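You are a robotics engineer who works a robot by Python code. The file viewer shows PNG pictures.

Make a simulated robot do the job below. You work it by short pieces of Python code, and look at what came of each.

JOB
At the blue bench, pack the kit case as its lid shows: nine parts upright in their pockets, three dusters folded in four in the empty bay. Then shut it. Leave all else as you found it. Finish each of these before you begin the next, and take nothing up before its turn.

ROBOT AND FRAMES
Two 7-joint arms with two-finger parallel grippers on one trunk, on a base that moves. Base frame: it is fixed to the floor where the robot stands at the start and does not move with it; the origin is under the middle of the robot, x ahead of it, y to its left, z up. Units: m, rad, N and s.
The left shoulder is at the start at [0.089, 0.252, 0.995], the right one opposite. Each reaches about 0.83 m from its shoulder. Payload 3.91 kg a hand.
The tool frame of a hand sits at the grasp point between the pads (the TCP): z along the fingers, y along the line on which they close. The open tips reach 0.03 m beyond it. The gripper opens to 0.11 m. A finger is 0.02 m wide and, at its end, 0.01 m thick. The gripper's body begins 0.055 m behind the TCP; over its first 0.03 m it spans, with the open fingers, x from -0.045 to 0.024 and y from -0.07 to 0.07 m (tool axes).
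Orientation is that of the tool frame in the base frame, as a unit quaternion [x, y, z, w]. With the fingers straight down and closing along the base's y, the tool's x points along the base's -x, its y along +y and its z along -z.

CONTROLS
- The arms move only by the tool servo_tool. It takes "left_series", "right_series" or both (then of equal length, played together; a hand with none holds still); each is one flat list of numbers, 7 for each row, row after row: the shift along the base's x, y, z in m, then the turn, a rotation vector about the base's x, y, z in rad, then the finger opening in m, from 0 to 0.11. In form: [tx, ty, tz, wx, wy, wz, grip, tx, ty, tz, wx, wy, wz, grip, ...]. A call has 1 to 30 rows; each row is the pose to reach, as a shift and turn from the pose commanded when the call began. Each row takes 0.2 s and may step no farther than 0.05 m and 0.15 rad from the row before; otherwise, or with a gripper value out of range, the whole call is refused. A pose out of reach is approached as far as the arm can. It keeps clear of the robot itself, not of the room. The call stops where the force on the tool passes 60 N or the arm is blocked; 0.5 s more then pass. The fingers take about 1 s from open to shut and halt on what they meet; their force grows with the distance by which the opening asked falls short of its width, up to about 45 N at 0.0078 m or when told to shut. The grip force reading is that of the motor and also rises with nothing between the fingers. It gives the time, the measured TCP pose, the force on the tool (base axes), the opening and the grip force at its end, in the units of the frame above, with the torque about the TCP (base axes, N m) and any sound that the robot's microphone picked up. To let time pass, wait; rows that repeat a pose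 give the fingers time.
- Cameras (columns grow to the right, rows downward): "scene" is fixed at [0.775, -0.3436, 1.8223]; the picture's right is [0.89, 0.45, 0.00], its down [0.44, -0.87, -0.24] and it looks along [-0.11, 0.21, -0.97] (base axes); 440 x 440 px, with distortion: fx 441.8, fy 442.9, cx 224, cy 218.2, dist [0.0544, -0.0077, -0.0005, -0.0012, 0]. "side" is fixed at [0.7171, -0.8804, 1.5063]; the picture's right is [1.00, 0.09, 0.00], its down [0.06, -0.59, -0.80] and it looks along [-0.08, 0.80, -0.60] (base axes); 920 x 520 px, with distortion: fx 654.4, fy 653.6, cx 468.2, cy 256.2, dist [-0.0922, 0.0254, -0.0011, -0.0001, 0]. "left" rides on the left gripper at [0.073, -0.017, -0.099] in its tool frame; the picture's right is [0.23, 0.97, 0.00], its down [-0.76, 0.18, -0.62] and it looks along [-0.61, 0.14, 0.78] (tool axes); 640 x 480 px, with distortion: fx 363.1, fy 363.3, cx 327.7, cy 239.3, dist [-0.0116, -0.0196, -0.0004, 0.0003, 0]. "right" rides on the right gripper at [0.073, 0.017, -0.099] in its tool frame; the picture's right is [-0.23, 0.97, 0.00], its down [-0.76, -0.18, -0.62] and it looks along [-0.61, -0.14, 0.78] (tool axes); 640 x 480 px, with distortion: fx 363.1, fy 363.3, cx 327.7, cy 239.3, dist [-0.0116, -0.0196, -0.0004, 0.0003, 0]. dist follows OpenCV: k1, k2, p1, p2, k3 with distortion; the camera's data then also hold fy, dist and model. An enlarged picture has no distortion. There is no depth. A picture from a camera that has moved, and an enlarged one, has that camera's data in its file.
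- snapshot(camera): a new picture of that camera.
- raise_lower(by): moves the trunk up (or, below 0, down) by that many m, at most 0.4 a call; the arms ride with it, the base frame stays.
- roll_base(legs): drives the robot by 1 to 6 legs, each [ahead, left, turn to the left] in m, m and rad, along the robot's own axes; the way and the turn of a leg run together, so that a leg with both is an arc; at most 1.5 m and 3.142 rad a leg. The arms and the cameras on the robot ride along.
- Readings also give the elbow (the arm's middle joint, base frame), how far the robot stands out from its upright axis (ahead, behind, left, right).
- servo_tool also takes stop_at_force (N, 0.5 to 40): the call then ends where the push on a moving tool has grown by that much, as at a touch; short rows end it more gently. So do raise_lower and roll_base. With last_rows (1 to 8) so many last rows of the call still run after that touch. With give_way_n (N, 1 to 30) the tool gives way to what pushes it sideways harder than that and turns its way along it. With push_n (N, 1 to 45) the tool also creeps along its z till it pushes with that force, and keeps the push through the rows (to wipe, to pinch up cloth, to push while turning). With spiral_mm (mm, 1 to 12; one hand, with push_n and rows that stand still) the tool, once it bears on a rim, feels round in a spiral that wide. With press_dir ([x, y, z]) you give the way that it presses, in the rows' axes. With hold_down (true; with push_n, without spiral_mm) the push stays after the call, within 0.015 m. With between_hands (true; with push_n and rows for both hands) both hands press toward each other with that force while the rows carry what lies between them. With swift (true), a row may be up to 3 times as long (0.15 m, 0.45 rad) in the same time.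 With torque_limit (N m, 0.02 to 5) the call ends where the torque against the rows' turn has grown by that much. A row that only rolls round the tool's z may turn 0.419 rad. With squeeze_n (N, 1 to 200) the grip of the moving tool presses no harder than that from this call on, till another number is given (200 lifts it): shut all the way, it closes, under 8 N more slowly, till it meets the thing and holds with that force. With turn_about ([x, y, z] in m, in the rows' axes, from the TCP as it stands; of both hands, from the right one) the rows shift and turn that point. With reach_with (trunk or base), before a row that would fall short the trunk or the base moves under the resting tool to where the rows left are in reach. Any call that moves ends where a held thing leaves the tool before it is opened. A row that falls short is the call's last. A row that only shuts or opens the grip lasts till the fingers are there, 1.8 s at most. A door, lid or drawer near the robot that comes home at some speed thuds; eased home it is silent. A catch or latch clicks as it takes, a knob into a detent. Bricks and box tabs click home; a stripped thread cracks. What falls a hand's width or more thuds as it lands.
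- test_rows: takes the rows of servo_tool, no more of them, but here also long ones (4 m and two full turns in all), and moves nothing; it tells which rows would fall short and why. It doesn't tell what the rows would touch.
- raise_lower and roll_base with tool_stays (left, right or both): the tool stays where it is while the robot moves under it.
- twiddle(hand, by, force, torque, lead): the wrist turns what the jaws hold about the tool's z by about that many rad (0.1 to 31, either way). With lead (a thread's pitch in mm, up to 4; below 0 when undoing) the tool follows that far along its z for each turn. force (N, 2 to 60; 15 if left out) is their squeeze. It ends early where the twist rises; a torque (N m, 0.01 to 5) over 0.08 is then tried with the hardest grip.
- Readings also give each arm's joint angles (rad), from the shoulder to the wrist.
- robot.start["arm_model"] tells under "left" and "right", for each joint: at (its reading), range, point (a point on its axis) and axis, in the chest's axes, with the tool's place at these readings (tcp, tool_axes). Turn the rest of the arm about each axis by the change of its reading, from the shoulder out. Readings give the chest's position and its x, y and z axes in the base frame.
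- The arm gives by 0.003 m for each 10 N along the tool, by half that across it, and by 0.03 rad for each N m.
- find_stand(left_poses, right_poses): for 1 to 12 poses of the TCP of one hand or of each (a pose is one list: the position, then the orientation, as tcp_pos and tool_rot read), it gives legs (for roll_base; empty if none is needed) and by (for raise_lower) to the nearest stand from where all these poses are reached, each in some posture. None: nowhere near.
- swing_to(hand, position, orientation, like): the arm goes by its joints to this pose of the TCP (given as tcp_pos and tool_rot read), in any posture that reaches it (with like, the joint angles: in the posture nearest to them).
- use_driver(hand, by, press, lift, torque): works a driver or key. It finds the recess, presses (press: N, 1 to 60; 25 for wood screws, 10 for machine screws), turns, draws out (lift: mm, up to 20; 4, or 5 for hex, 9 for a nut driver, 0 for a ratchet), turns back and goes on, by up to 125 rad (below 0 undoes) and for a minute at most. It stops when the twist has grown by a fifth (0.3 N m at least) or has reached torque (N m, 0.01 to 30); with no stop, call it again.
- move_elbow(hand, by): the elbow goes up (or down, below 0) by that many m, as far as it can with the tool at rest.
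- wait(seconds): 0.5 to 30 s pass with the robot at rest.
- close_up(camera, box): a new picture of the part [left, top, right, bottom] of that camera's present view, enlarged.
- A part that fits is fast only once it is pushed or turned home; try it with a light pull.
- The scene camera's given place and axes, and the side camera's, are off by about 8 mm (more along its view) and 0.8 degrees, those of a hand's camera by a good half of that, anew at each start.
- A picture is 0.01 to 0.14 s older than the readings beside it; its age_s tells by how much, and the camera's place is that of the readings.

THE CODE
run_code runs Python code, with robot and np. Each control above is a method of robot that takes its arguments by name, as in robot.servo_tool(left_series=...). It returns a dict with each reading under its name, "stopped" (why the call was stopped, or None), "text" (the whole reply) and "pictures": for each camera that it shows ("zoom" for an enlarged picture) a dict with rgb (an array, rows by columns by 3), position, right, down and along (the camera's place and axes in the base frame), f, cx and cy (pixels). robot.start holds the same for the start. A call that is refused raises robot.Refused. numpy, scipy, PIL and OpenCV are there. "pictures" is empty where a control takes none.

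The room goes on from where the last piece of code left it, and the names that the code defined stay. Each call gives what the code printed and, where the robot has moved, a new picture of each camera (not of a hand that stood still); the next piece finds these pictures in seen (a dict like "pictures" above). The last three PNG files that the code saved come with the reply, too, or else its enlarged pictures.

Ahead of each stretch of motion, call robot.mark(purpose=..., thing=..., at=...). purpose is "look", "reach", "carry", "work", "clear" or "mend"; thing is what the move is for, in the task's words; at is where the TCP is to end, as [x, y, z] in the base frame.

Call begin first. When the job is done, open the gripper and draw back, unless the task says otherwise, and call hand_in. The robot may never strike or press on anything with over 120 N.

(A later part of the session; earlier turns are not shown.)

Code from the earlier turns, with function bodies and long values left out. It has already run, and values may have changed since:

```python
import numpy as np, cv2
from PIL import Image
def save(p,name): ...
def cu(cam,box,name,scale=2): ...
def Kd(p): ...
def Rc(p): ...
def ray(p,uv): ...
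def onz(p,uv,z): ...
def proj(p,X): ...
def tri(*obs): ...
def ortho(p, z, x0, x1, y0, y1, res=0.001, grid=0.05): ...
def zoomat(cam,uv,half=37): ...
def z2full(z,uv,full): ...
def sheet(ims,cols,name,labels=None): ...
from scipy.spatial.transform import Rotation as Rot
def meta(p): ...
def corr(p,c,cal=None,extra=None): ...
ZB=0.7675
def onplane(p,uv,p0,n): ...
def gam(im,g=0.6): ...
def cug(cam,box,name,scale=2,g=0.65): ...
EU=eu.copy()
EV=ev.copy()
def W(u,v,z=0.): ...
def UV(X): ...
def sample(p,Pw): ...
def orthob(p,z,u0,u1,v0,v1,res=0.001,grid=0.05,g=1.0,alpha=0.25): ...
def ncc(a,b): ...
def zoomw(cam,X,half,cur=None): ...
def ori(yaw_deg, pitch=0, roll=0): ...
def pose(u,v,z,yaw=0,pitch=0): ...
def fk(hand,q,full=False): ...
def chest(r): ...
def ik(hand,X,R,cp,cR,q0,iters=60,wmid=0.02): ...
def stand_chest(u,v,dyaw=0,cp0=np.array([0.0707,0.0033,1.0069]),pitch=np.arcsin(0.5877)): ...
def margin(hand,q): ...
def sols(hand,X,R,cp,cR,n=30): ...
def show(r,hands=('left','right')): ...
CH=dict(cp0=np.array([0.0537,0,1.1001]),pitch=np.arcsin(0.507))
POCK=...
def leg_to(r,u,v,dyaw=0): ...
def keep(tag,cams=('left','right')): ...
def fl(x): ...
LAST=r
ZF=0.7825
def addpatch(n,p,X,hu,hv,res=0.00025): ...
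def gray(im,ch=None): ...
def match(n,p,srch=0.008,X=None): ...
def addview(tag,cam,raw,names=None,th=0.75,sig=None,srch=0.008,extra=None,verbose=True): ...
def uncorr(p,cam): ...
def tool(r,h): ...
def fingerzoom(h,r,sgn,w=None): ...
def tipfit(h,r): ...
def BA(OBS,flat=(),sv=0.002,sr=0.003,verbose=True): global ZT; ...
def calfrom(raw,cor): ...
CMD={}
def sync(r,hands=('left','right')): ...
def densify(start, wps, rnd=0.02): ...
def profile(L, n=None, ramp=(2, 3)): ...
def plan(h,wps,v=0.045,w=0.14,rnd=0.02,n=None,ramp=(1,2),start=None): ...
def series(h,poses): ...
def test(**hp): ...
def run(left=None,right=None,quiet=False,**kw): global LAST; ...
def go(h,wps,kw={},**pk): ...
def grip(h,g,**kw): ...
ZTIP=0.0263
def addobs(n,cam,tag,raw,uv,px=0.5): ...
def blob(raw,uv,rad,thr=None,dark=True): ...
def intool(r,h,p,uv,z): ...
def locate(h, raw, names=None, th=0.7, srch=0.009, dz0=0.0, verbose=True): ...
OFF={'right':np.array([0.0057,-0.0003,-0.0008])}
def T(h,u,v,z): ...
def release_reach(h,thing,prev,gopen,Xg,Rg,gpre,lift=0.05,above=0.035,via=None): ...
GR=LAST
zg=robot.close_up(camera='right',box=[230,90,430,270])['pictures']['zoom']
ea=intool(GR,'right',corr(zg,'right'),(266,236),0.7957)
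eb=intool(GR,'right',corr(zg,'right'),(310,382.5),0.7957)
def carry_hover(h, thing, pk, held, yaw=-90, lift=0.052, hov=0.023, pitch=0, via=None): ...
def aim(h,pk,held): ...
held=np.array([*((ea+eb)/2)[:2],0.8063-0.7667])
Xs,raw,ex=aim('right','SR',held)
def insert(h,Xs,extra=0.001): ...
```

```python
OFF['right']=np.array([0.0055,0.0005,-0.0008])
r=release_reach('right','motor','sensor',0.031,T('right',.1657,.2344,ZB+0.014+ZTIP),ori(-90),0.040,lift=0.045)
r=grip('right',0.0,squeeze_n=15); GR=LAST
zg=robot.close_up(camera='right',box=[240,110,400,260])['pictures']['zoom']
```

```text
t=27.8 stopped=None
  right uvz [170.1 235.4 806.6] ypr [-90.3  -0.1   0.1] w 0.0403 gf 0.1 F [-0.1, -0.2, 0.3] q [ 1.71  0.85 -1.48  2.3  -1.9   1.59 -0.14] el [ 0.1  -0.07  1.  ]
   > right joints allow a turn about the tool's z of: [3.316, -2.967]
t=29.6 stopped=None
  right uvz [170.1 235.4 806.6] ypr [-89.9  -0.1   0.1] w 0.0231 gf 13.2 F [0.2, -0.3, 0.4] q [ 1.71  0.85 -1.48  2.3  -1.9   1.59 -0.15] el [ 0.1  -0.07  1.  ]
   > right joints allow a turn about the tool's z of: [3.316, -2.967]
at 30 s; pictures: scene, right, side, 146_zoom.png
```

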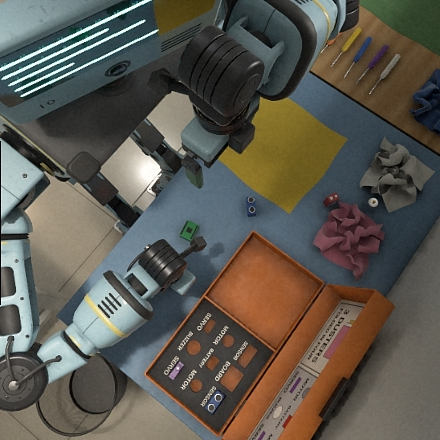

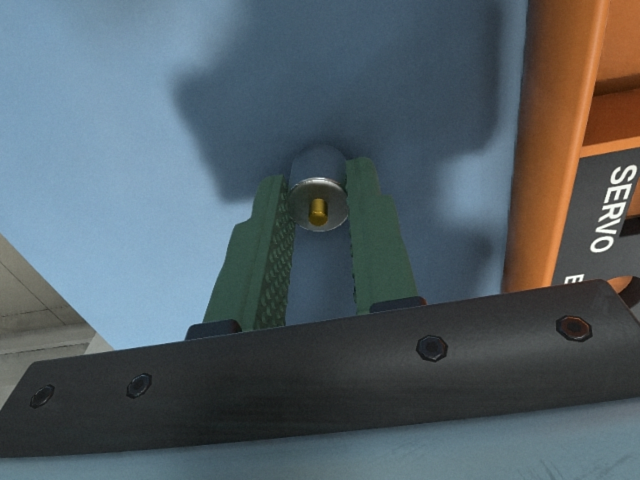

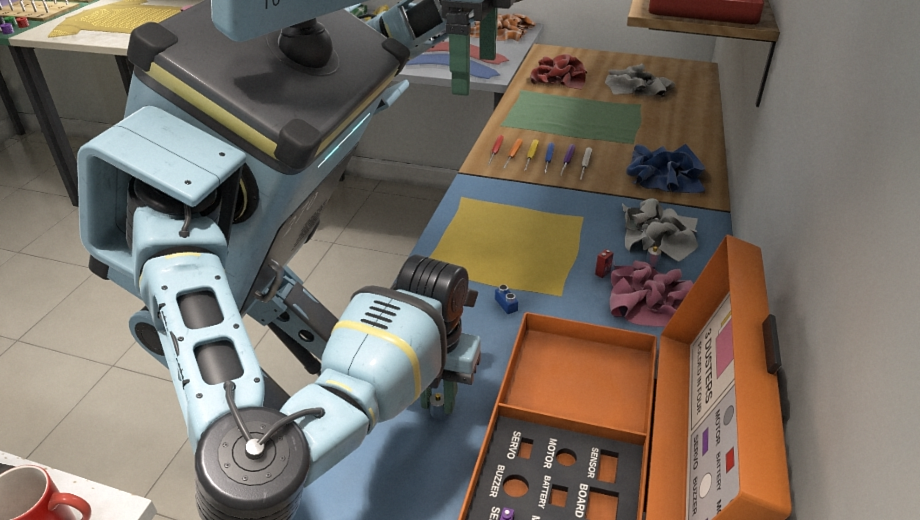

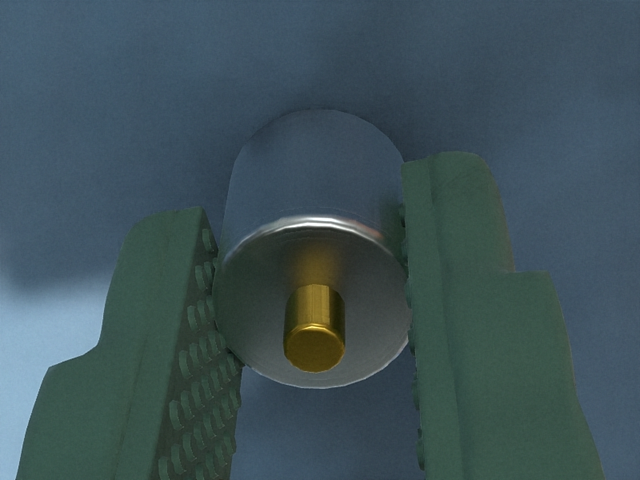

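```python
zc=corr(zg,'right')
a=intool(GR,'right',zc,(314.5,348),0.8029); b=intool(GR,'right',zc,(322,109),0.7667); c=intool(GR,'right',zc,(316,215),0.7947); d=intool(GR,'right',zc,(318,389),0.7947)
print(a,b,c,d,(c+d)/2)
held=np.array([a[0],0.0003,0.8066-0.7667])
r=carry_hover('right','motor','MR',held,lift=0.055)
Xs,raw,ex=aim('right','MR',held)
zh=robot.close_up(camera='right',box=[230,70,430,270])['pictures']['zoom']
```

```text
[0.0011 0.0004 0.0037] [0.0121 0.0031 0.0399] [0.0125 0.0032 0.0119] [-0.0105 -0.0023  0.0119] [0.001  0.0004 0.0119]
t=32.1 stopped=None
  right uvz [357.5  77.4 829.6] ypr [-89.9  -0.2   0.1] w 0.0231 gf 13.6 F [0.0, -0.1, -0.4] q [ 1.83  0.92 -1.39  1.57 -1.74  1.53 -0.94] el [ 0.09 -0.08  1.04]
   > right joints allow a turn about the tool's z of: [4.014, -1.92]
locate 6 rms px 0.19 map-told uvz [-5.8 -1.   0.3] rot [-2.8 -2.3  4.7]
['tSRa', 'tSRb', 'tBATb', 'tMRa', 'tBZb', 'tVRa'] part base (map) [352.8  77.2 790.1] to go [  0.2   0.5 -18.6]
at 32 s; pictures: scene, right, side, 150_zoom.png
```

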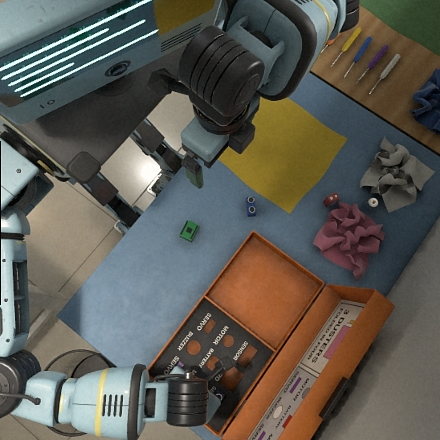

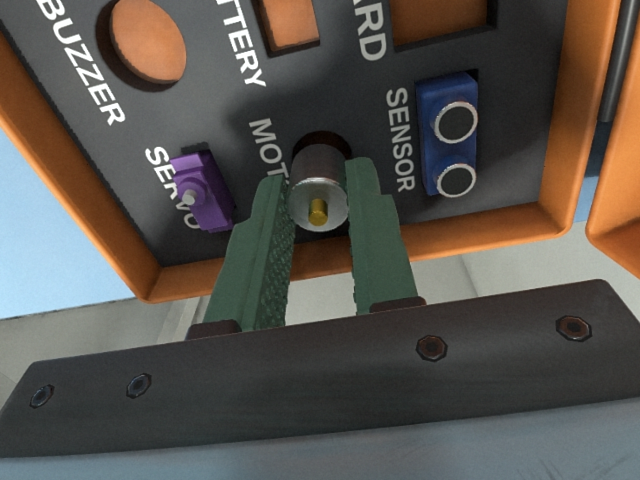

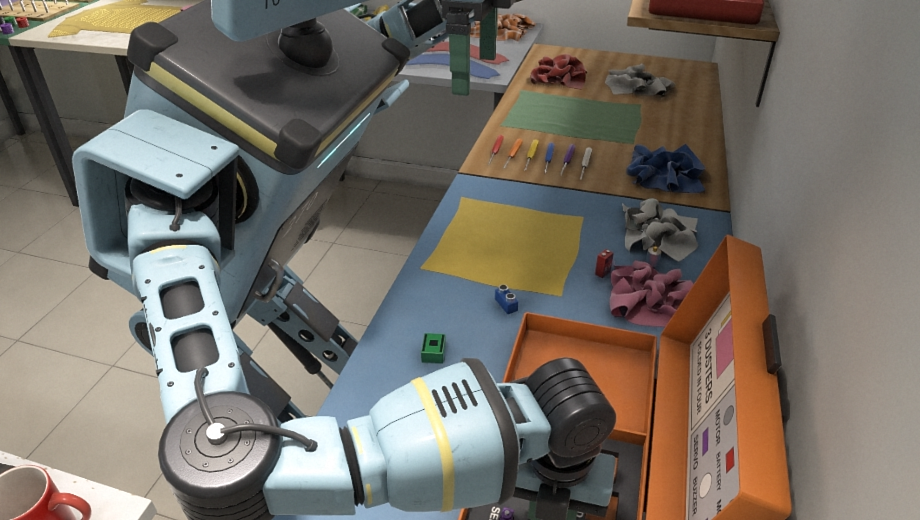

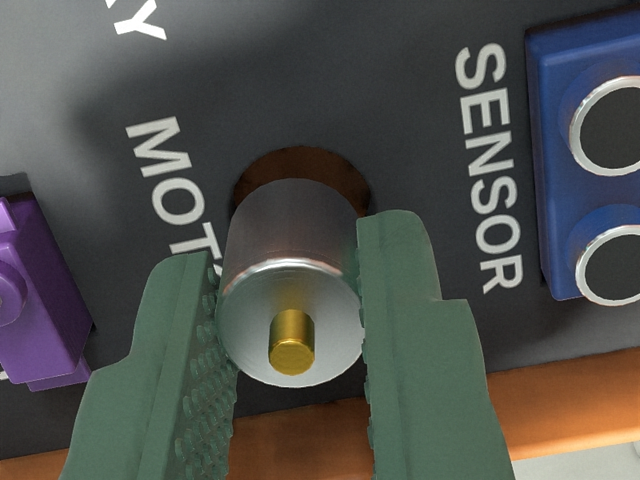

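```python
def seated(h,Xs): 
    d=tool(LAST,h)[0][2]-Xs[2]; print('above seat mm',round(d*1000,1)); return d<0.002
r=insert('right',Xs,0.0005)
assert seated('right',Xs)
Xg=T('right',.123,.3437,ZB+0.0125+ZTIP)
print(test(right=plan('right',[(Xg+[0,0,.05],ori(-79.1),0.05),(Xg,ori(-79.1),0.05)])))
r=release_reach('right','board','motor',0.033,Xg,ori(-79.1),0.050,lift=0.045)
zpre=robot.close_up(camera='right',box=[220,80,420,270])['pictures']['zoom']
```

```text
t=33.4 stopped=None
  right uvz [357.5  77.1 811.2] ypr [-89.9  -0.1   0.2] w 0.0231 gf 12.3 F [-0.4, -0.4, 0.5] q [ 1.8   0.91 -1.4   1.56 -1.75  1.5  -0.95] el [ 0.09 -0.08  1.03]
   > right joints allow a turn about the tool's z of: [4.014, -1.92]
above seat mm 0.2
every row is in reach
t=37.4 stopped=None
  right uvz [128.2 344.2 805.5] ypr [-79.1  -0.1   0.2] w 0.0500 gf 0.2 F [-0.3, -0.1, -0.2] q [ 1.74  0.48 -1.56  2.28 -1.93  1.66  0.01] el [0.16 0.04 0.98]
   > right joints allow a turn about the tool's z of: [3.142, -3.142]
at 37 s; pictures: scene, right, side, 156_zoom.png
```

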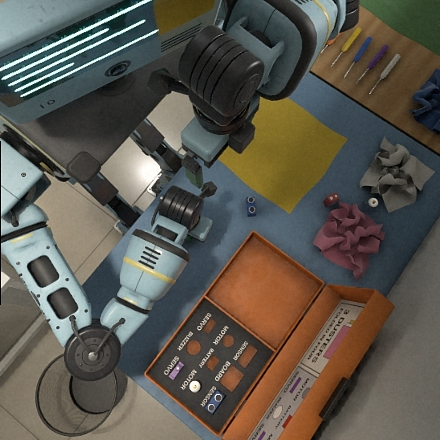

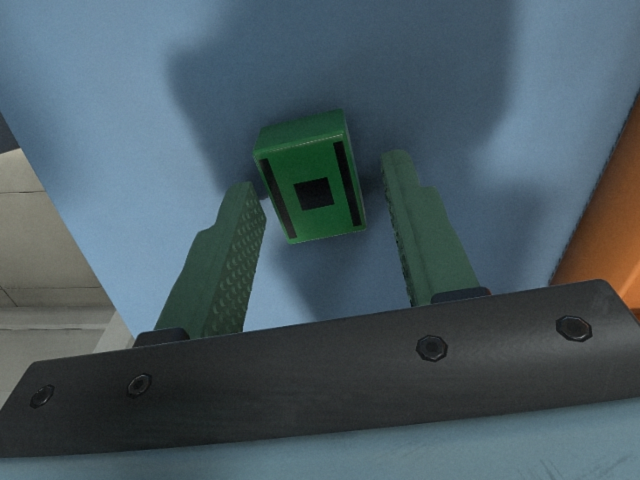

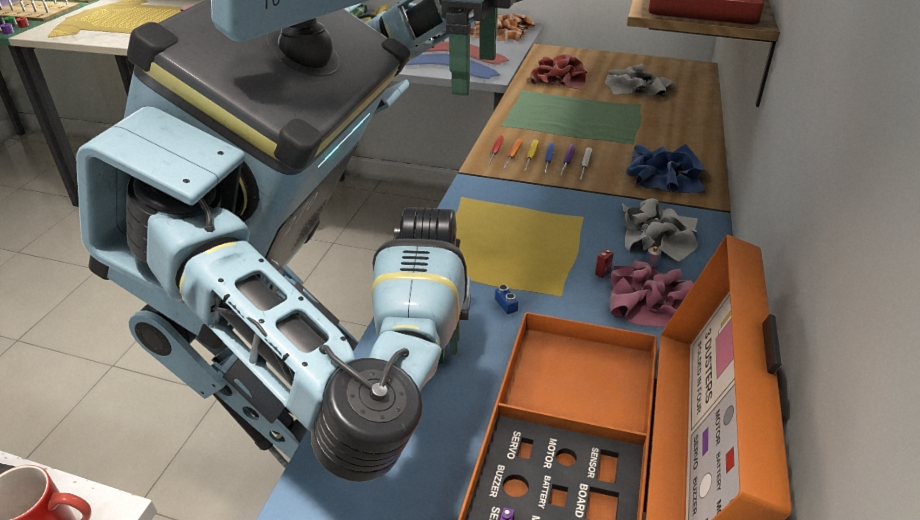

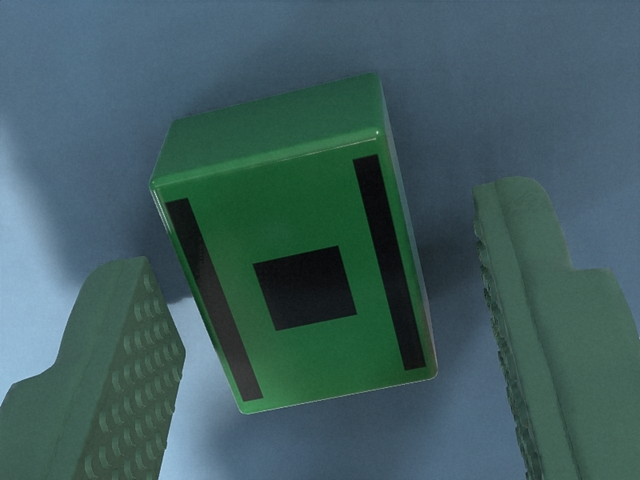

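```python
zc=corr(zpre,'right')
for z in(0.7873,0.7883,0.7893):
    c=np.array([intool(LAST,'right',zc,uv,z) for uv in((166,202),(378,155),(246,401),(426,368))])
    print(z,c.mean(0),np.linalg.norm(c[0]-c[2]),np.linalg.norm(c[1]-c[3]),np.linalg.norm(c[0]-c[1]),np.linalg.norm(c[2]-c[3]),np.degrees(np.arctan2((c[0]-c[2])[1],(c[0]-c[2])[0])))
r=grip('right',0.0,squeeze_n=15); GR=LAST
zg=robot.close_up(camera='right',box=[220,80,420,270])['pictures']['zoom']
g=zg['rgb'].astype(int); m=((g[...,1]<35)&(np.abs(g[...,0]-g[...,1])<12)).astype(np.uint8)
n,lab,st,cen=cv2.connectedComponentsWithStats(m); k=lab[288,308]; ys,xs=np.nonzero(lab==k)
zc=corr(zg,'right'); print(st[k],cen[k])
chip=intool(GR,'right',zc,cen[k],0.7883); print(chip)
```

```text
0.7873 [ 0.0021 -0.0015  0.0182] 0.03676582066077013 0.03682405799981872 0.030306058500706622 0.02997201624487368 -0.7650650276190414
0.7883 [ 0.0027 -0.0013  0.0172] 0.03645208293556257 0.03650982331167258 0.03004744455756231 0.029716252820379215 -0.7650650276189969
0.7893 [ 0.0033 -0.0011  0.0162] 0.036138345210354965 0.036195588623526384 0.02978883061441789 0.029460489395884523 -0.7650650276191286
t=38.9 stopped=None
  right uvz [127.8 344.4 805.5] ypr [-79.1  -0.1   0.2] w 0.0333 gf 11.7 F [-0.3, -0.3, -0.3] q [ 1.73  0.48 -1.56  2.28 -1.93  1.66  0.01] el [0.16 0.04 0.98]
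   > right joints allow a turn about the tool's z of: [3.142, -3.142]
[ 265  247  100   82 5712] [315.4937 287.8487]
[0.0028 0.0004 0.0172]
at 39 s; pictures: scene, right, side, 159_zoom.png
```

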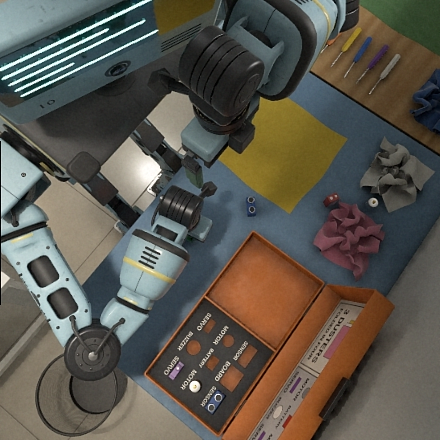

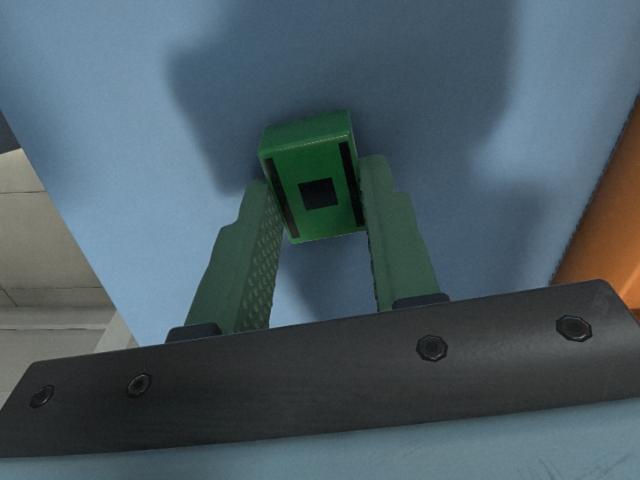

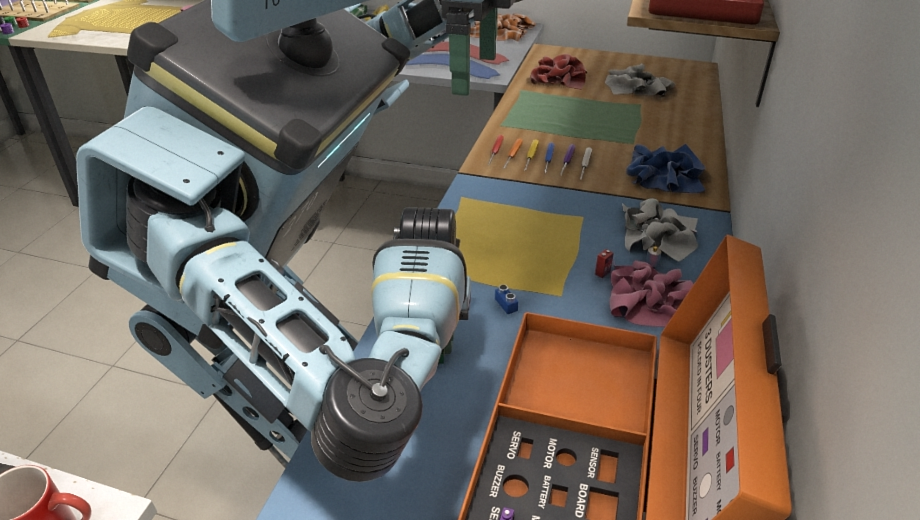

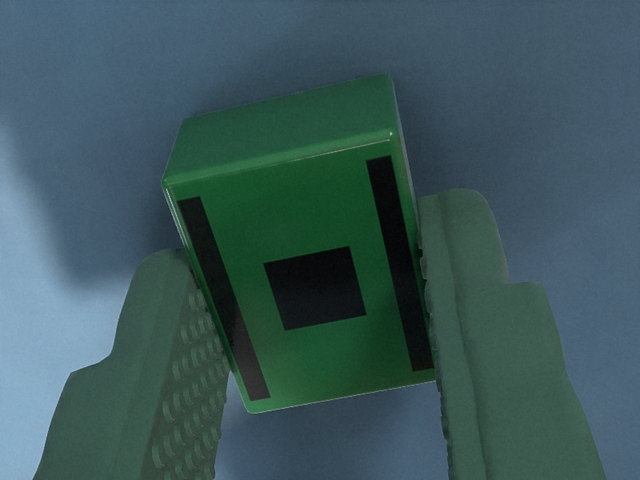

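```python
OFF['right']=np.array([0.0053,0.0007,-0.0005])
held=np.array([0.0021,0.0003,0.8055-0.7660])
r=carry_hover('right','board','B',held,lift=0.055)
Xs,raw,ex=aim('right','B',held)
zh=robot.close_up(camera='right',box=[220,70,430,270])['pictures']['zoom']
```

```text
t=41.9 stopped=None
  right uvz [411.7 135.7 829. ] ypr [-89.7   0.1  -0.2] w 0.0333 gf 12.9 F [-0.3, -0.2, -0.4] q [ 1.86  0.67 -1.38  1.32 -1.76  1.56 -0.96] el [ 0.15 -0.02  1.03]
   > right joints allow a turn about the tool's z of: [4.014, -1.92]
locate 9 rms px 0.12 map-told uvz [-6.3 -1.   0.3] rot [-11.1  -5.6   6.2]
['tSLb', 'tBa', 'tSRb', 'tMLb', 'tBATa', 'tBATb', 'tMRa', 'tBZa', 'tBZb'] part base (map) [407.  135.2 790.4] to go [  0.2   1.6 -18.9]
at 42 s; pictures: scene, right, side, 163_zoom.png
```

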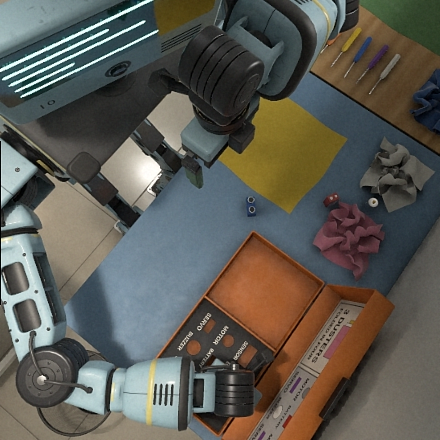

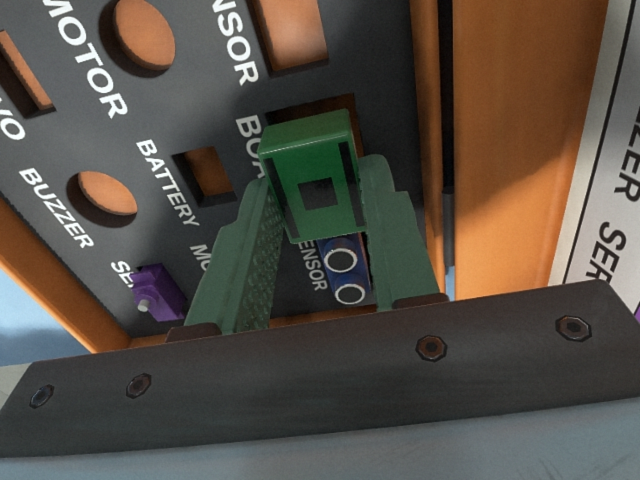

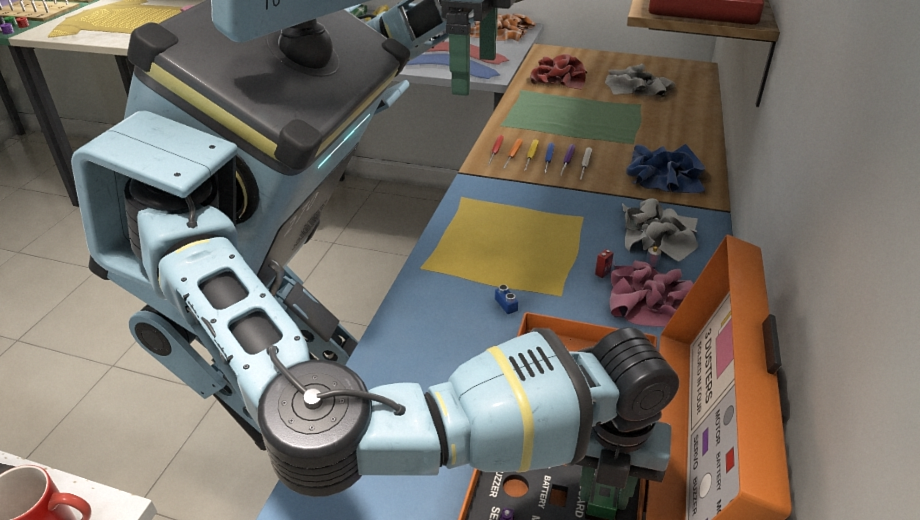

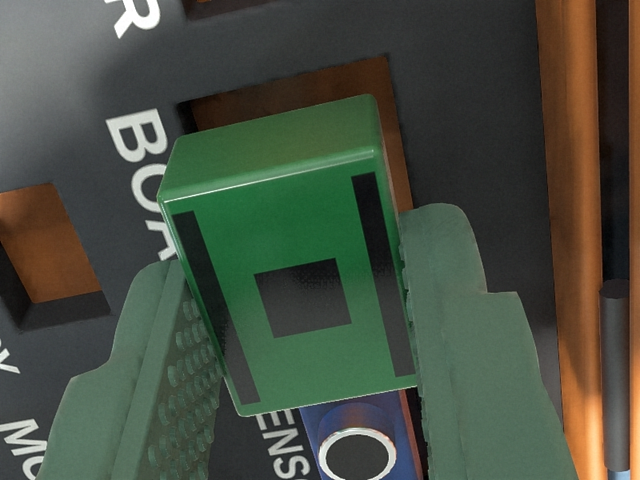

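```python
r=insert('right',Xs,0.0005)
assert seated('right',Xs)
Xg=T('right',.2056,.4844,ZB+0.0135+ZTIP)+0.001*EV-0.001*EU
print(test(right=plan('right',[(Xg+[0,0,.05],ori(-48),0.05),(Xg,ori(-48),0.05)])))
r=release_reach('right','sensor','board',0.043,Xg,ori(-48),0.038,lift=0.045)
r=grip('right',0.0,squeeze_n=15); GR=LAST
zg=robot.close_up(camera='right',box=[230,90,430,270])['pictures']['zoom']
```

```text
t=43.4 stopped=None
  right uvz [411.7 137.4 810. ] ypr [-89.7   0.1  -0.2] w 0.0333 gf 13.6 F [-0.3, -0.4, -0.1] q [ 1.83  0.66 -1.39  1.3  -1.78  1.53 -0.96] el [ 0.15 -0.02  1.02]
   > right joints allow a turn about the tool's z of: [4.014, -1.92]
above seat mm -0.1
every row is in reach
t=47.6 stopped=None
  right uvz [208.7 486.7 806.8] ypr [-47.9   0.2   0.1] w 0.0371 gf 0.1 F [-0.3, -0.1, -0.3] q [ 1.81  0.05 -1.56  1.69 -1.86  1.6  -0.68] el [0.2  0.18 1.  ]
   > right joints allow a turn about the tool's z of: [3.84, -2.269]
t=49.3 stopped=None
  right uvz [208.6 486.6 806.6] ypr [-48.1   0.2   0.1] w 0.0203 gf 11.8 F [-0.5, -0.3, 0.0] q [ 1.81  0.05 -1.56  1.69 -1.86  1.6  -0.68] el [0.2  0.18 0.99]
   > right joints allow a turn about the tool's z of: [3.84, -2.269]
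at 49 s; pictures: scene, right, side, 170_zoom.png
```

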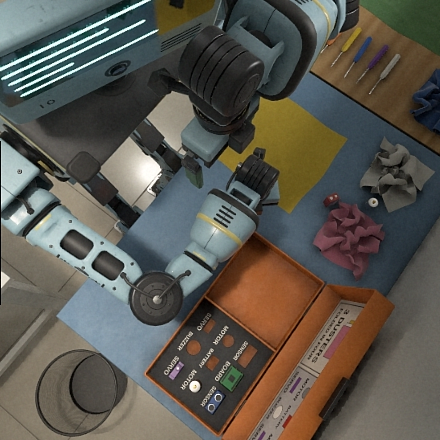

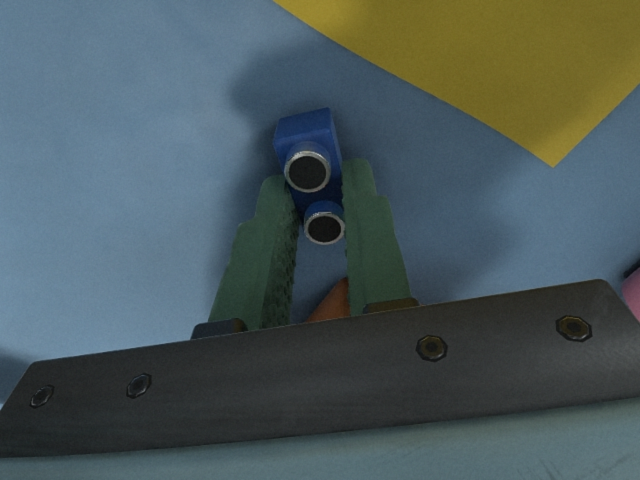

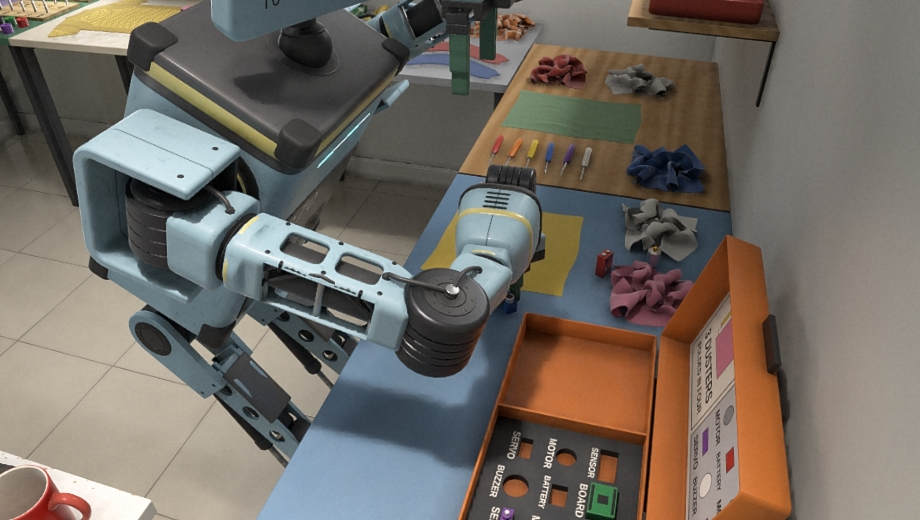

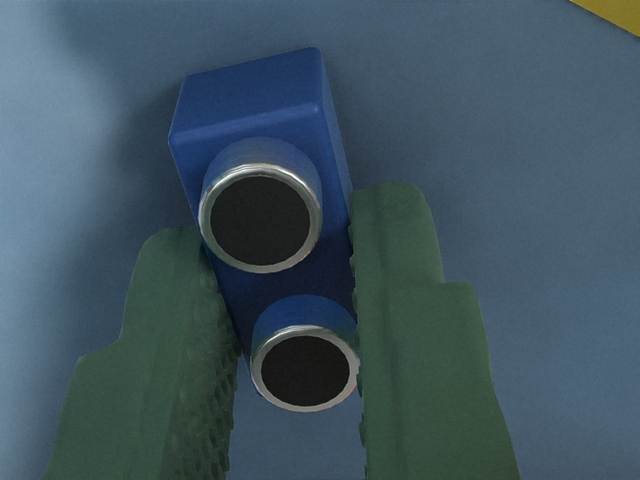

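```python
zc=corr(zg,'right')
for z in (0.7945,0.7957,0.797):
    ea=intool(GR,'right',zc,(260,220.5),z); eb=intool(GR,'right',zc,(305.5,370),z); print(z,np.linalg.norm(ea-eb),(ea+eb)/2)
ea=intool(GR,'right',zc,(260,220.5),0.7955); eb=intool(GR,'right',zc,(305.5,370),0.7955)
held=np.array([(ea+eb)[0]/2,0.0003,0.8066-0.7665])
OFF['right']=np.array([0.0050,0.0017,-0.0005])
r=carry_hover('right','sensor','SL',held,lift=0.055)
Xs,raw,ex=aim('right','SL',held)
zh=robot.close_up(camera='right',box=[220,70,430,270])['pictures']['zoom']
```

```text
0.7945 0.024877447096025598 [ 0.0023 -0.0007  0.0121]
0.7957 0.024608224291417794 [ 0.0031 -0.0005  0.0109]
0.797 0.024316566253092687 [ 0.0039 -0.0002  0.0096]
t=52.3 stopped=None
  right uvz [411.8 194.7 830.3] ypr [-90.    0.3   0.2] w 0.0203 gf 12.3 F [-0.3, -0.1, 0.0] q [ 1.86  0.56 -1.39  1.33 -1.79  1.58 -0.84] el [0.16 0.01 1.03]
   > right joints allow a turn about the tool's z of: [3.84, -2.094]
locate 10 rms px 0.1 map-told uvz [-6.1 -1.4  0.2] rot [-12.4  -6.1   6.4]
['tSLa', 'tBb', 'tSRa', 'tMLa', 'tMLb', 'tBATa', 'tVLa', 'tVLb', 'tBZa', 'tBZb'] part base (map) [407.8 194.4 791. ] to go [ -0.8   1.4 -19.5]
at 52 s; pictures: scene, right, side, 174_zoom.png
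```

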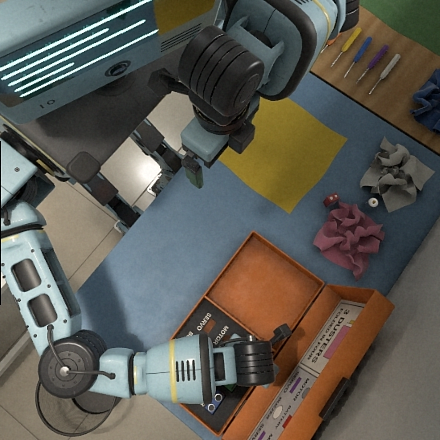

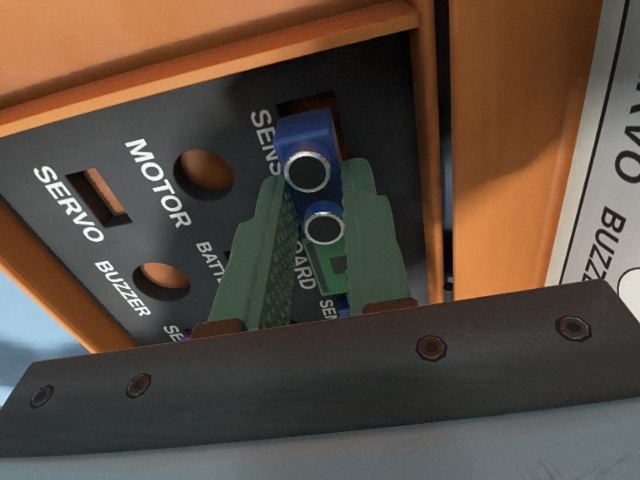

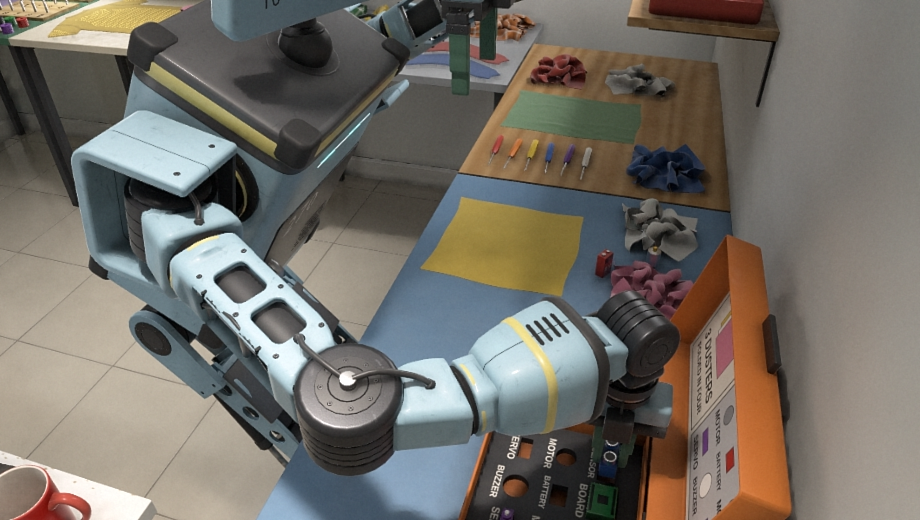

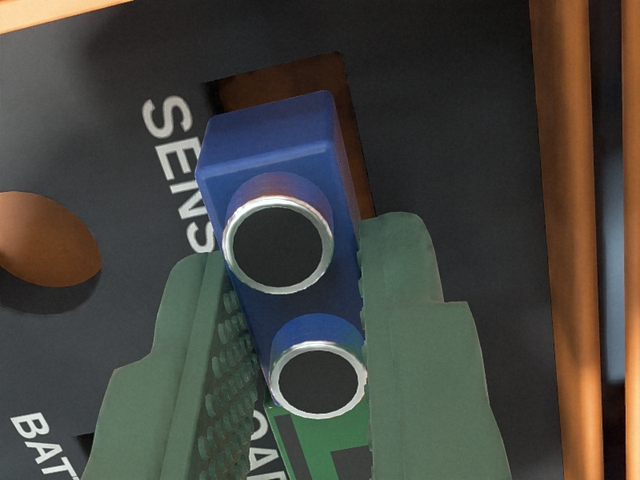

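```python
r=insert('right',Xs+0.0005*EU,0.0005)
assert seated('right',Xs)
zh=robot.close_up(camera='right',box=[220,70,430,270])['pictures']['zoom']
def evalposes(h,su,sv_,poses,dyaw=0,q0=None):
    cp,cR=stand_chest(su,sv_,dyaw,**CH)
    for nm,(X,R) in poses.items():
        q,e,er,pts=ik(h,X,R,cp,cR,q0 or [1.9,0.6,-1.5,1.5,-1.7,1.5,-0.8])
        print('  ',h,nm,np.round(q,2),'err %.4f %.3f'%(e,er),'el',np.round(UV(pts[3]),2),'wr',np.round(UV(pts[5]),2),'m',round(margin(h,q),2))
for su,sv_ in((-0.10,0.56),(-0.10,0.62)):
    print(su,sv_)
    evalposes('right',su,sv_,dict(bat=(W(.354,.613,.824),ori(-28)),mot2=(W(.439,.668,.808),ori(-45)),pBAT=(W(.353,.137,.83),ori(0)),pML=(W(.353,.196,.81),ori(-90)),bay=(W(.35,.34,.81),ori(-90)),c1=(W(.06,.52,.80),ori(-45))))
```

```text
t=53.7 stopped=stopped in row 5 (right hand): the force on the tool changed by as much as was asked; the commanded pose now lies on the row's line, as far along as the tool got
  right uvz [410.7 196.2 821.4] ypr [-89.9   0.3   0.2] w 0.0203 gf 12.4 F [-0.2, -0.3, 0.0] q [ 1.85  0.56 -1.39  1.32 -1.8   1.56 -0.84] el [0.16 0.01 1.02]
   > right joints allow a turn about the tool's z of: [4.014, -2.094] | stopped in row 5 (right hand): the force on the tool changed by as much as was asked; the commanded pose now lies on the row's line, as far along as the tool got
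above seat mm 10.6
Traceback (most recent call last):
  File "code47", line 3, in <module>
    assert seated('right',Xs)
           ~~~~~~^^^^^^^^^^^^
AssertionError
at 54 s; pictures: scene, right, side
```

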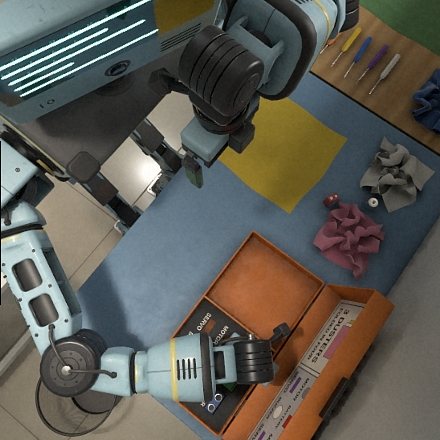

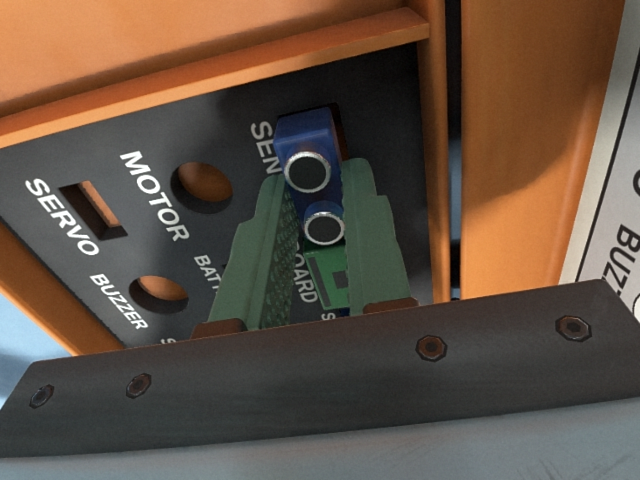

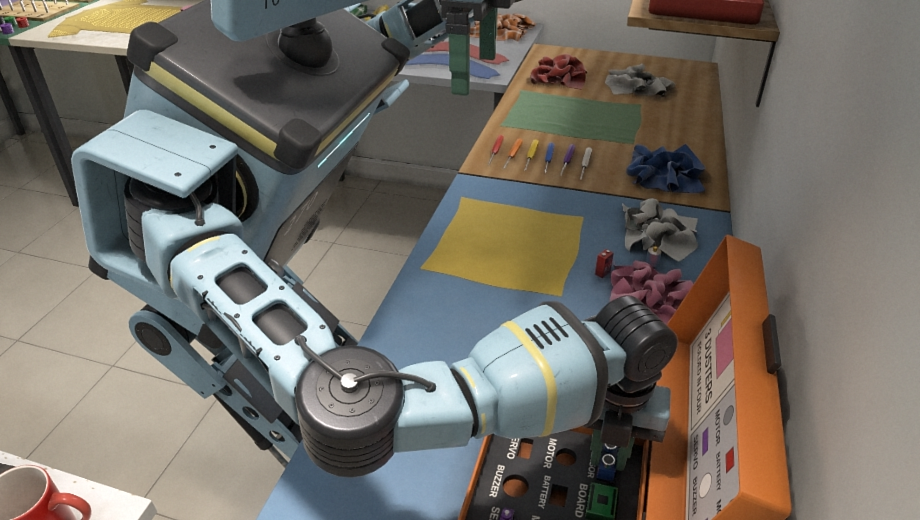

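```python
zh=robot.close_up(camera='right',box=[250,85,390,190])['pictures']['zoom']
Xs2,raw,ex=aim('right','SL',held)
Image.fromarray(gam(zh['rgb'],0.55)).resize((1280,960),Image.LANCZOS).save('a.png')
Image.fromarray(orthob(corr(zh,'right',extra=ex),ZF,.385,.43,.18,.235,0.0001,0.005,0.55)).save('b.png')
```

```text
locate 9 rms px 0.12 map-told uvz [-5.9 -1.5  0.3] rot [-11.4  -5.2   6.5]
['tSLa', 'tBb', 'tMLa', 'tMLb', 'tBATa', 'tVLa', 'tVLb', 'tBZa', 'tBZb'] part base (map) [406.7 195.9 782.2] to go [  0.3  -0.1 -10.7]
at 54 s; pictures: a.png, b.png
```

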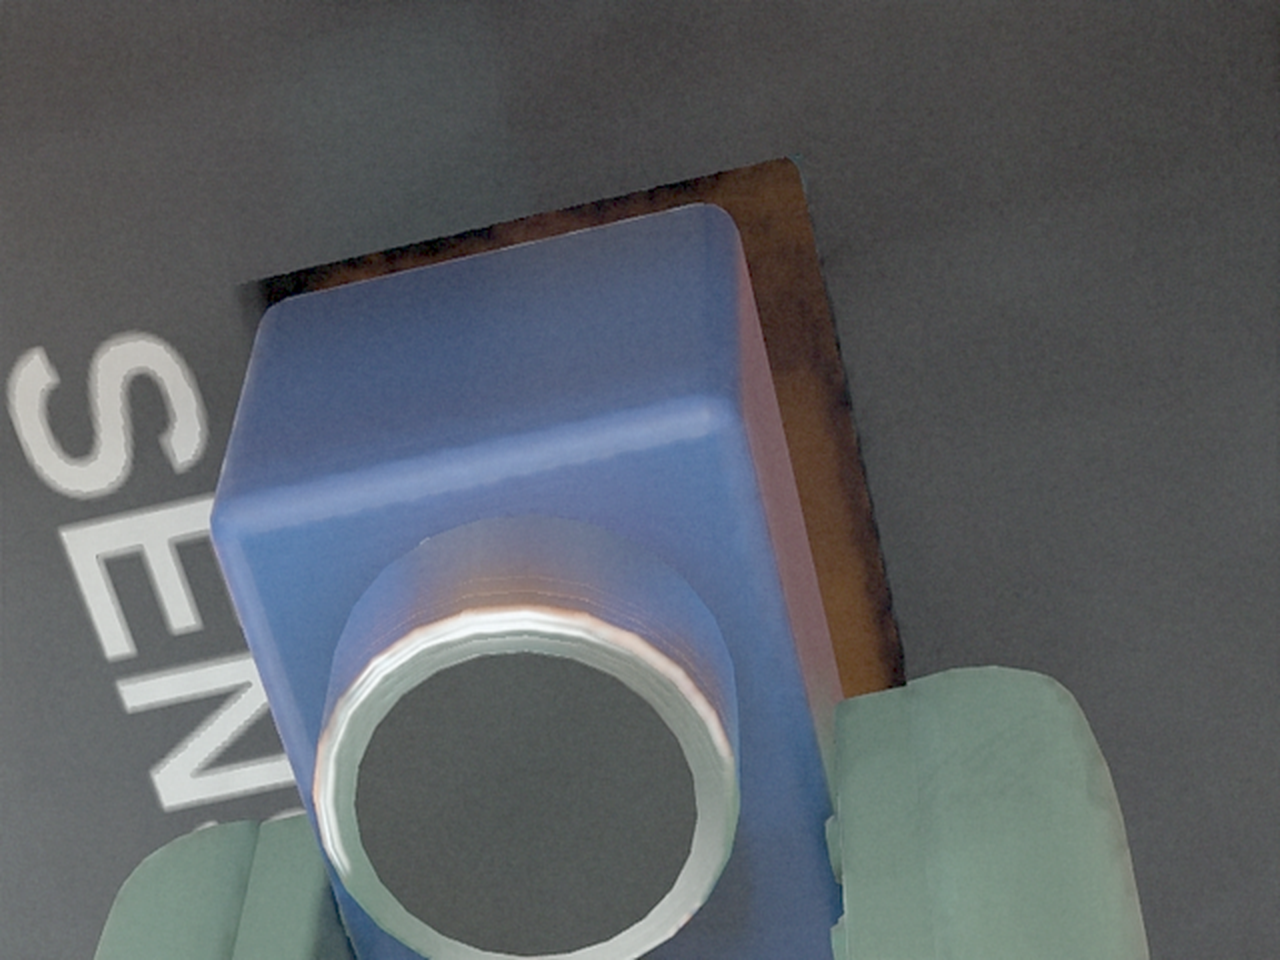

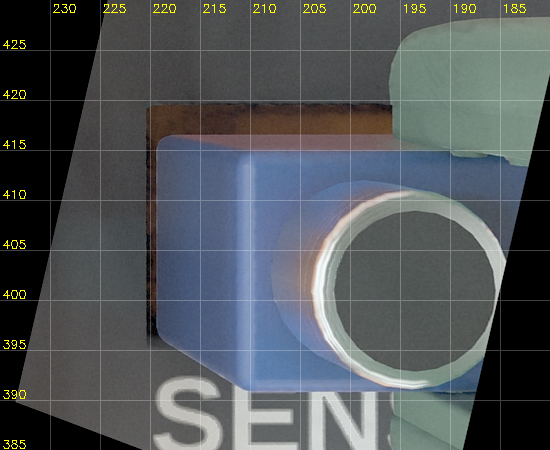

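```python
X,R,g=CMD['right']; d=0.0015*EU-0.0006*EV
Xs=np.array([*(X+d)[:2],Xs2[2]])
r=run(right=[[X+d*0.5+[0,0,0.001],R,g],[X+d+[0,0,0.0005],R,g]]+[[X+d+[0,0,(Xs[2]-0.0005-X[2])*f],R,g] for f in(0.25,0.6,0.9,1)],stop_at_force=4)
print(seated('right',Xs))
zh=robot.close_up(camera='right',box=[220,70,430,270])['pictures']['zoom']
def evalposes(h,su,sv_,poses,dyaw=0,q0=None):
    cp,cR=stand_chest(su,sv_,dyaw,**CH)
    for nm,(X,R) in poses.items():
        q,e,er,pts=ik(h,X,R,cp,cR,q0 or [1.9,0.6,-1.5,1.5,-1.7,1.5,-0.8])
        print('  ',h,nm,np.round(q,2),'err %.4f %.3f'%(e,er),'el',np.round(UV(pts[3]),2),'wr',np.round(UV(pts[5]),2),'m',round(margin(h,q),2))
for su,sv_ in((-0.10,0.56),(-0.10,0.62)):
    print(su,sv_)
    evalposes('right',su,sv_,dict(bat=(W(.354,.613,.824),ori(-28)),mot2=(W(.439,.668,.808),ori(-45)),pBAT=(W(.353,.137,.83),ori(0)),pML=(W(.353,.196,.81),ori(-90)),bay=(W(.35,.34,.81),ori(-90)),c1=(W(.06,.52,.80),ori(-45))))
```

```text
t=55.2 stopped=None
  right uvz [412.6 196.2 810.5] ypr [-89.9   0.3   0.2] w 0.0203 gf 12.0 F [0.0, -0.1, -0.6] q [ 1.83  0.55 -1.4   1.31 -1.8   1.54 -0.85] el [0.16 0.02 1.02]
   > right joints allow a turn about the tool's z of: [4.189, -2.094]
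above seat mm -0.2
True
-0.1 0.56
   right bat [ 2.03  0.08 -1.72  1.57 -1.64  1.42 -1.15] err 0.0000 0.000 el [0.3  0.31 1.06] wr [0.35 0.61 1.01] m 0.48
   right mot2 [ 1.96 -0.2  -1.67  0.94 -1.64  1.43 -1.2 ] err 0.0000 0.000 el [0.29 0.4  1.04] wr [0.44 0.67 1.  ] m 0.2
   right pBAT [ 1.85  1.31 -1.48  1.89 -1.68  1.44 -2.56] err 0.0000 0.000 el [ 0.08 -0.01  1.06] wr [0.35 0.14 1.02] m 0.44
   right pML [ 1.81  1.2  -1.49  1.95 -1.74  1.43 -0.81] err 0.0000 0.000 el [0.11 0.01 1.05] wr [0.35 0.2  1.  ] m 0.56
   right bay [ 1.91  0.87 -1.62  2.02 -1.77  1.45 -0.41] err 0.0000 0.000 el [0.2  0.07 1.04] wr [0.35 0.34 1.  ] m 0.49
   right c1 [ 1.95  0.02 -1.95  2.51 -1.97  1.48  0.2 ] err 0.0061 0.018 el [0.3  0.33 1.03] wr [0.06 0.52 0.99] m 0.0
-0.1 0.62
   right bat [ 2.03  0.25 -1.72  1.73 -1.66  1.42 -1.16] err 0.0000 0.000 el [0.3  0.31 1.06] wr [0.35 0.61 1.01] m 0.59
   right mot2 [ 1.98  0.   -1.69  1.19 -1.64  1.42 -1.16] err 0.0000 0.000 el [0.3  0.4  1.05] wr [0.44 0.67 1.  ] m 0.41
   right pBAT [ 1.82  1.38 -1.45  1.77 -1.66  1.43 -2.74] err 0.0000 0.000 el [0.06 0.05 1.07] wr [0.35 0.14 1.02] m 0.26
   right pML [ 1.77  1.3  -1.45  1.87 -1.72  1.41 -0.99] err 0.0000 0.000 el [0.08 0.06 1.05] wr [0.35 0.2  1.  ] m 0.6
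   right bay [ 1.86  1.03 -1.57  2.02 -1.77  1.45 -0.56] err 0.0000 0.000 el [0.16 0.1  1.04] wr [0.35 0.34 1.  ] m 0.49
   right c1 [ 1.92  0.26 -2.01  2.51 -2.09  1.54  0.14] err 0.0643 0.190 el [0.29 0.31 1.02] wr [0.1  0.55 0.96] m 0.0
at 55 s; pictures: scene, right, side, 181_zoom.png
```

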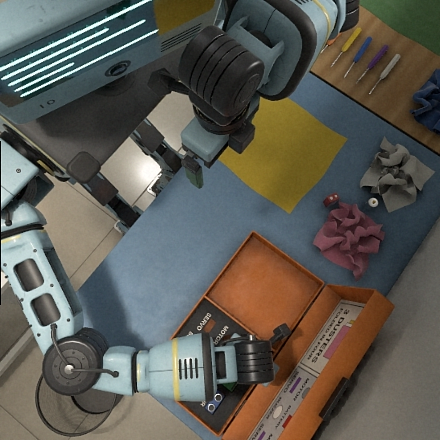

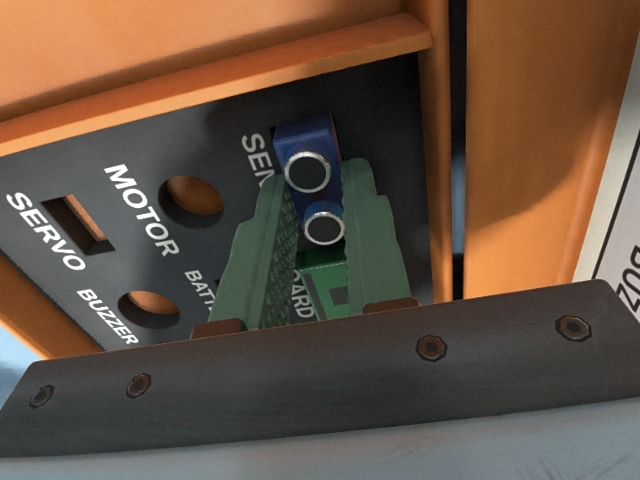

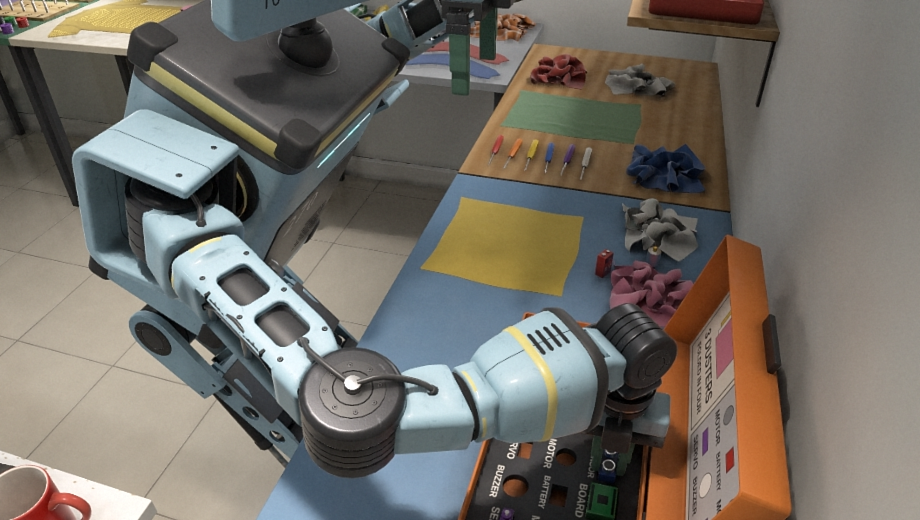

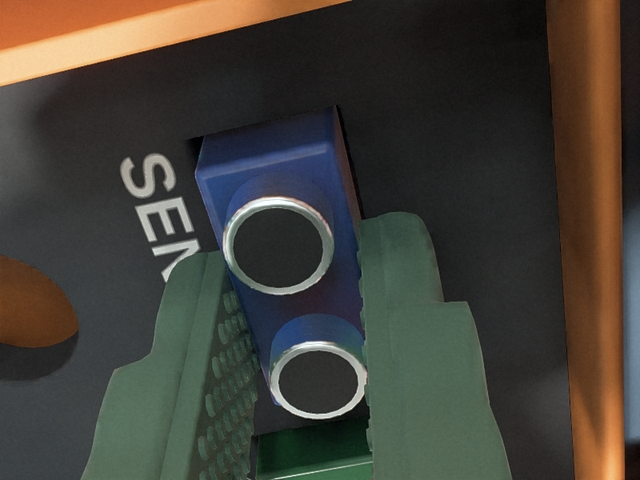

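```python
X0,R0,_=CMD['right']
robot.mark(purpose='clear',thing='sensor',at=fl(X0+[0,0,0.05]))
run(right=[[X0+[0,0,0.0005],R0,0.031],[X0+[0,0,0.001],R0,0.031]],quiet=True)
Xb=T('right',.354,.613,ZB+0.028+ZTIP)
robot.mark(purpose='reach',thing='battery',at=fl(Xb))
bx,by,bh=LAST['robot x, y, heading']; cur=UV([bx,by,0]); d=np.array([-0.11,0.56])-cur[:2]; print(d)
r=go('right',[(X0+[0,0,0.06],R0,0.031),(W(.356-d[0],.614-d[1],0.875),ori(-27.6),0.042)],rnd=0.02)
leg=leg_to(LAST,-0.11,0.56); print(leg)
r=robot.roll_base(legs=[leg]); LAST=r; show(r); sync(r); print(r['robot x, y, heading'],UV(r['robot x, y, heading'][:2]+[0]),r['chest position'])
zpre=robot.close_up(camera='right',box=[230,30,430,230])['pictures']['zoom']
```

```text
[0.0857 0.1399]
t=58.6 stopped=None
  right uvz [270.3 474.6 875. ] ypr [-27.7  -0.4  -0.1] w 0.0413 gf 0.0 F [-0.1, -0.4, -0.3] q [ 1.93  0.06 -1.45  1.54 -1.74  1.68 -1.21] el [0.2  0.17 1.04]
   > right joints allow a turn about the tool's z of: [4.189, -1.745]
[0.08519409912292915, 0.14019476270593564, 0.007098603259719866]
t=60.9 stopped=None
  left uvz [ 259.1  555.1 1223.8] ypr [-0.3  0.  -0.3] w 0.1099 gf 0.1 F [-0.2, 0.1, -0.2] q [ 2.63  0.12 -1.17  1.51 -1.02  2.01 -1.52] el [0.25 0.83 1.27]
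  right uvz [357.8 620.3 874.9] ypr [-27.5  -0.5  -0. ] w 0.0413 gf 0.0 F [-0.3, -0.2, 0.1] q [ 1.93  0.06 -1.45  1.54 -1.74  1.68 -1.21] el [0.29 0.32 1.04]
[0.4029, 0.0905, -0.181] [-0.1069  0.563   0.    ] [0.4576, 0.0813, 1.1006]
at 61 s; pictures: scene, right, left, side, 186_zoom.png
```

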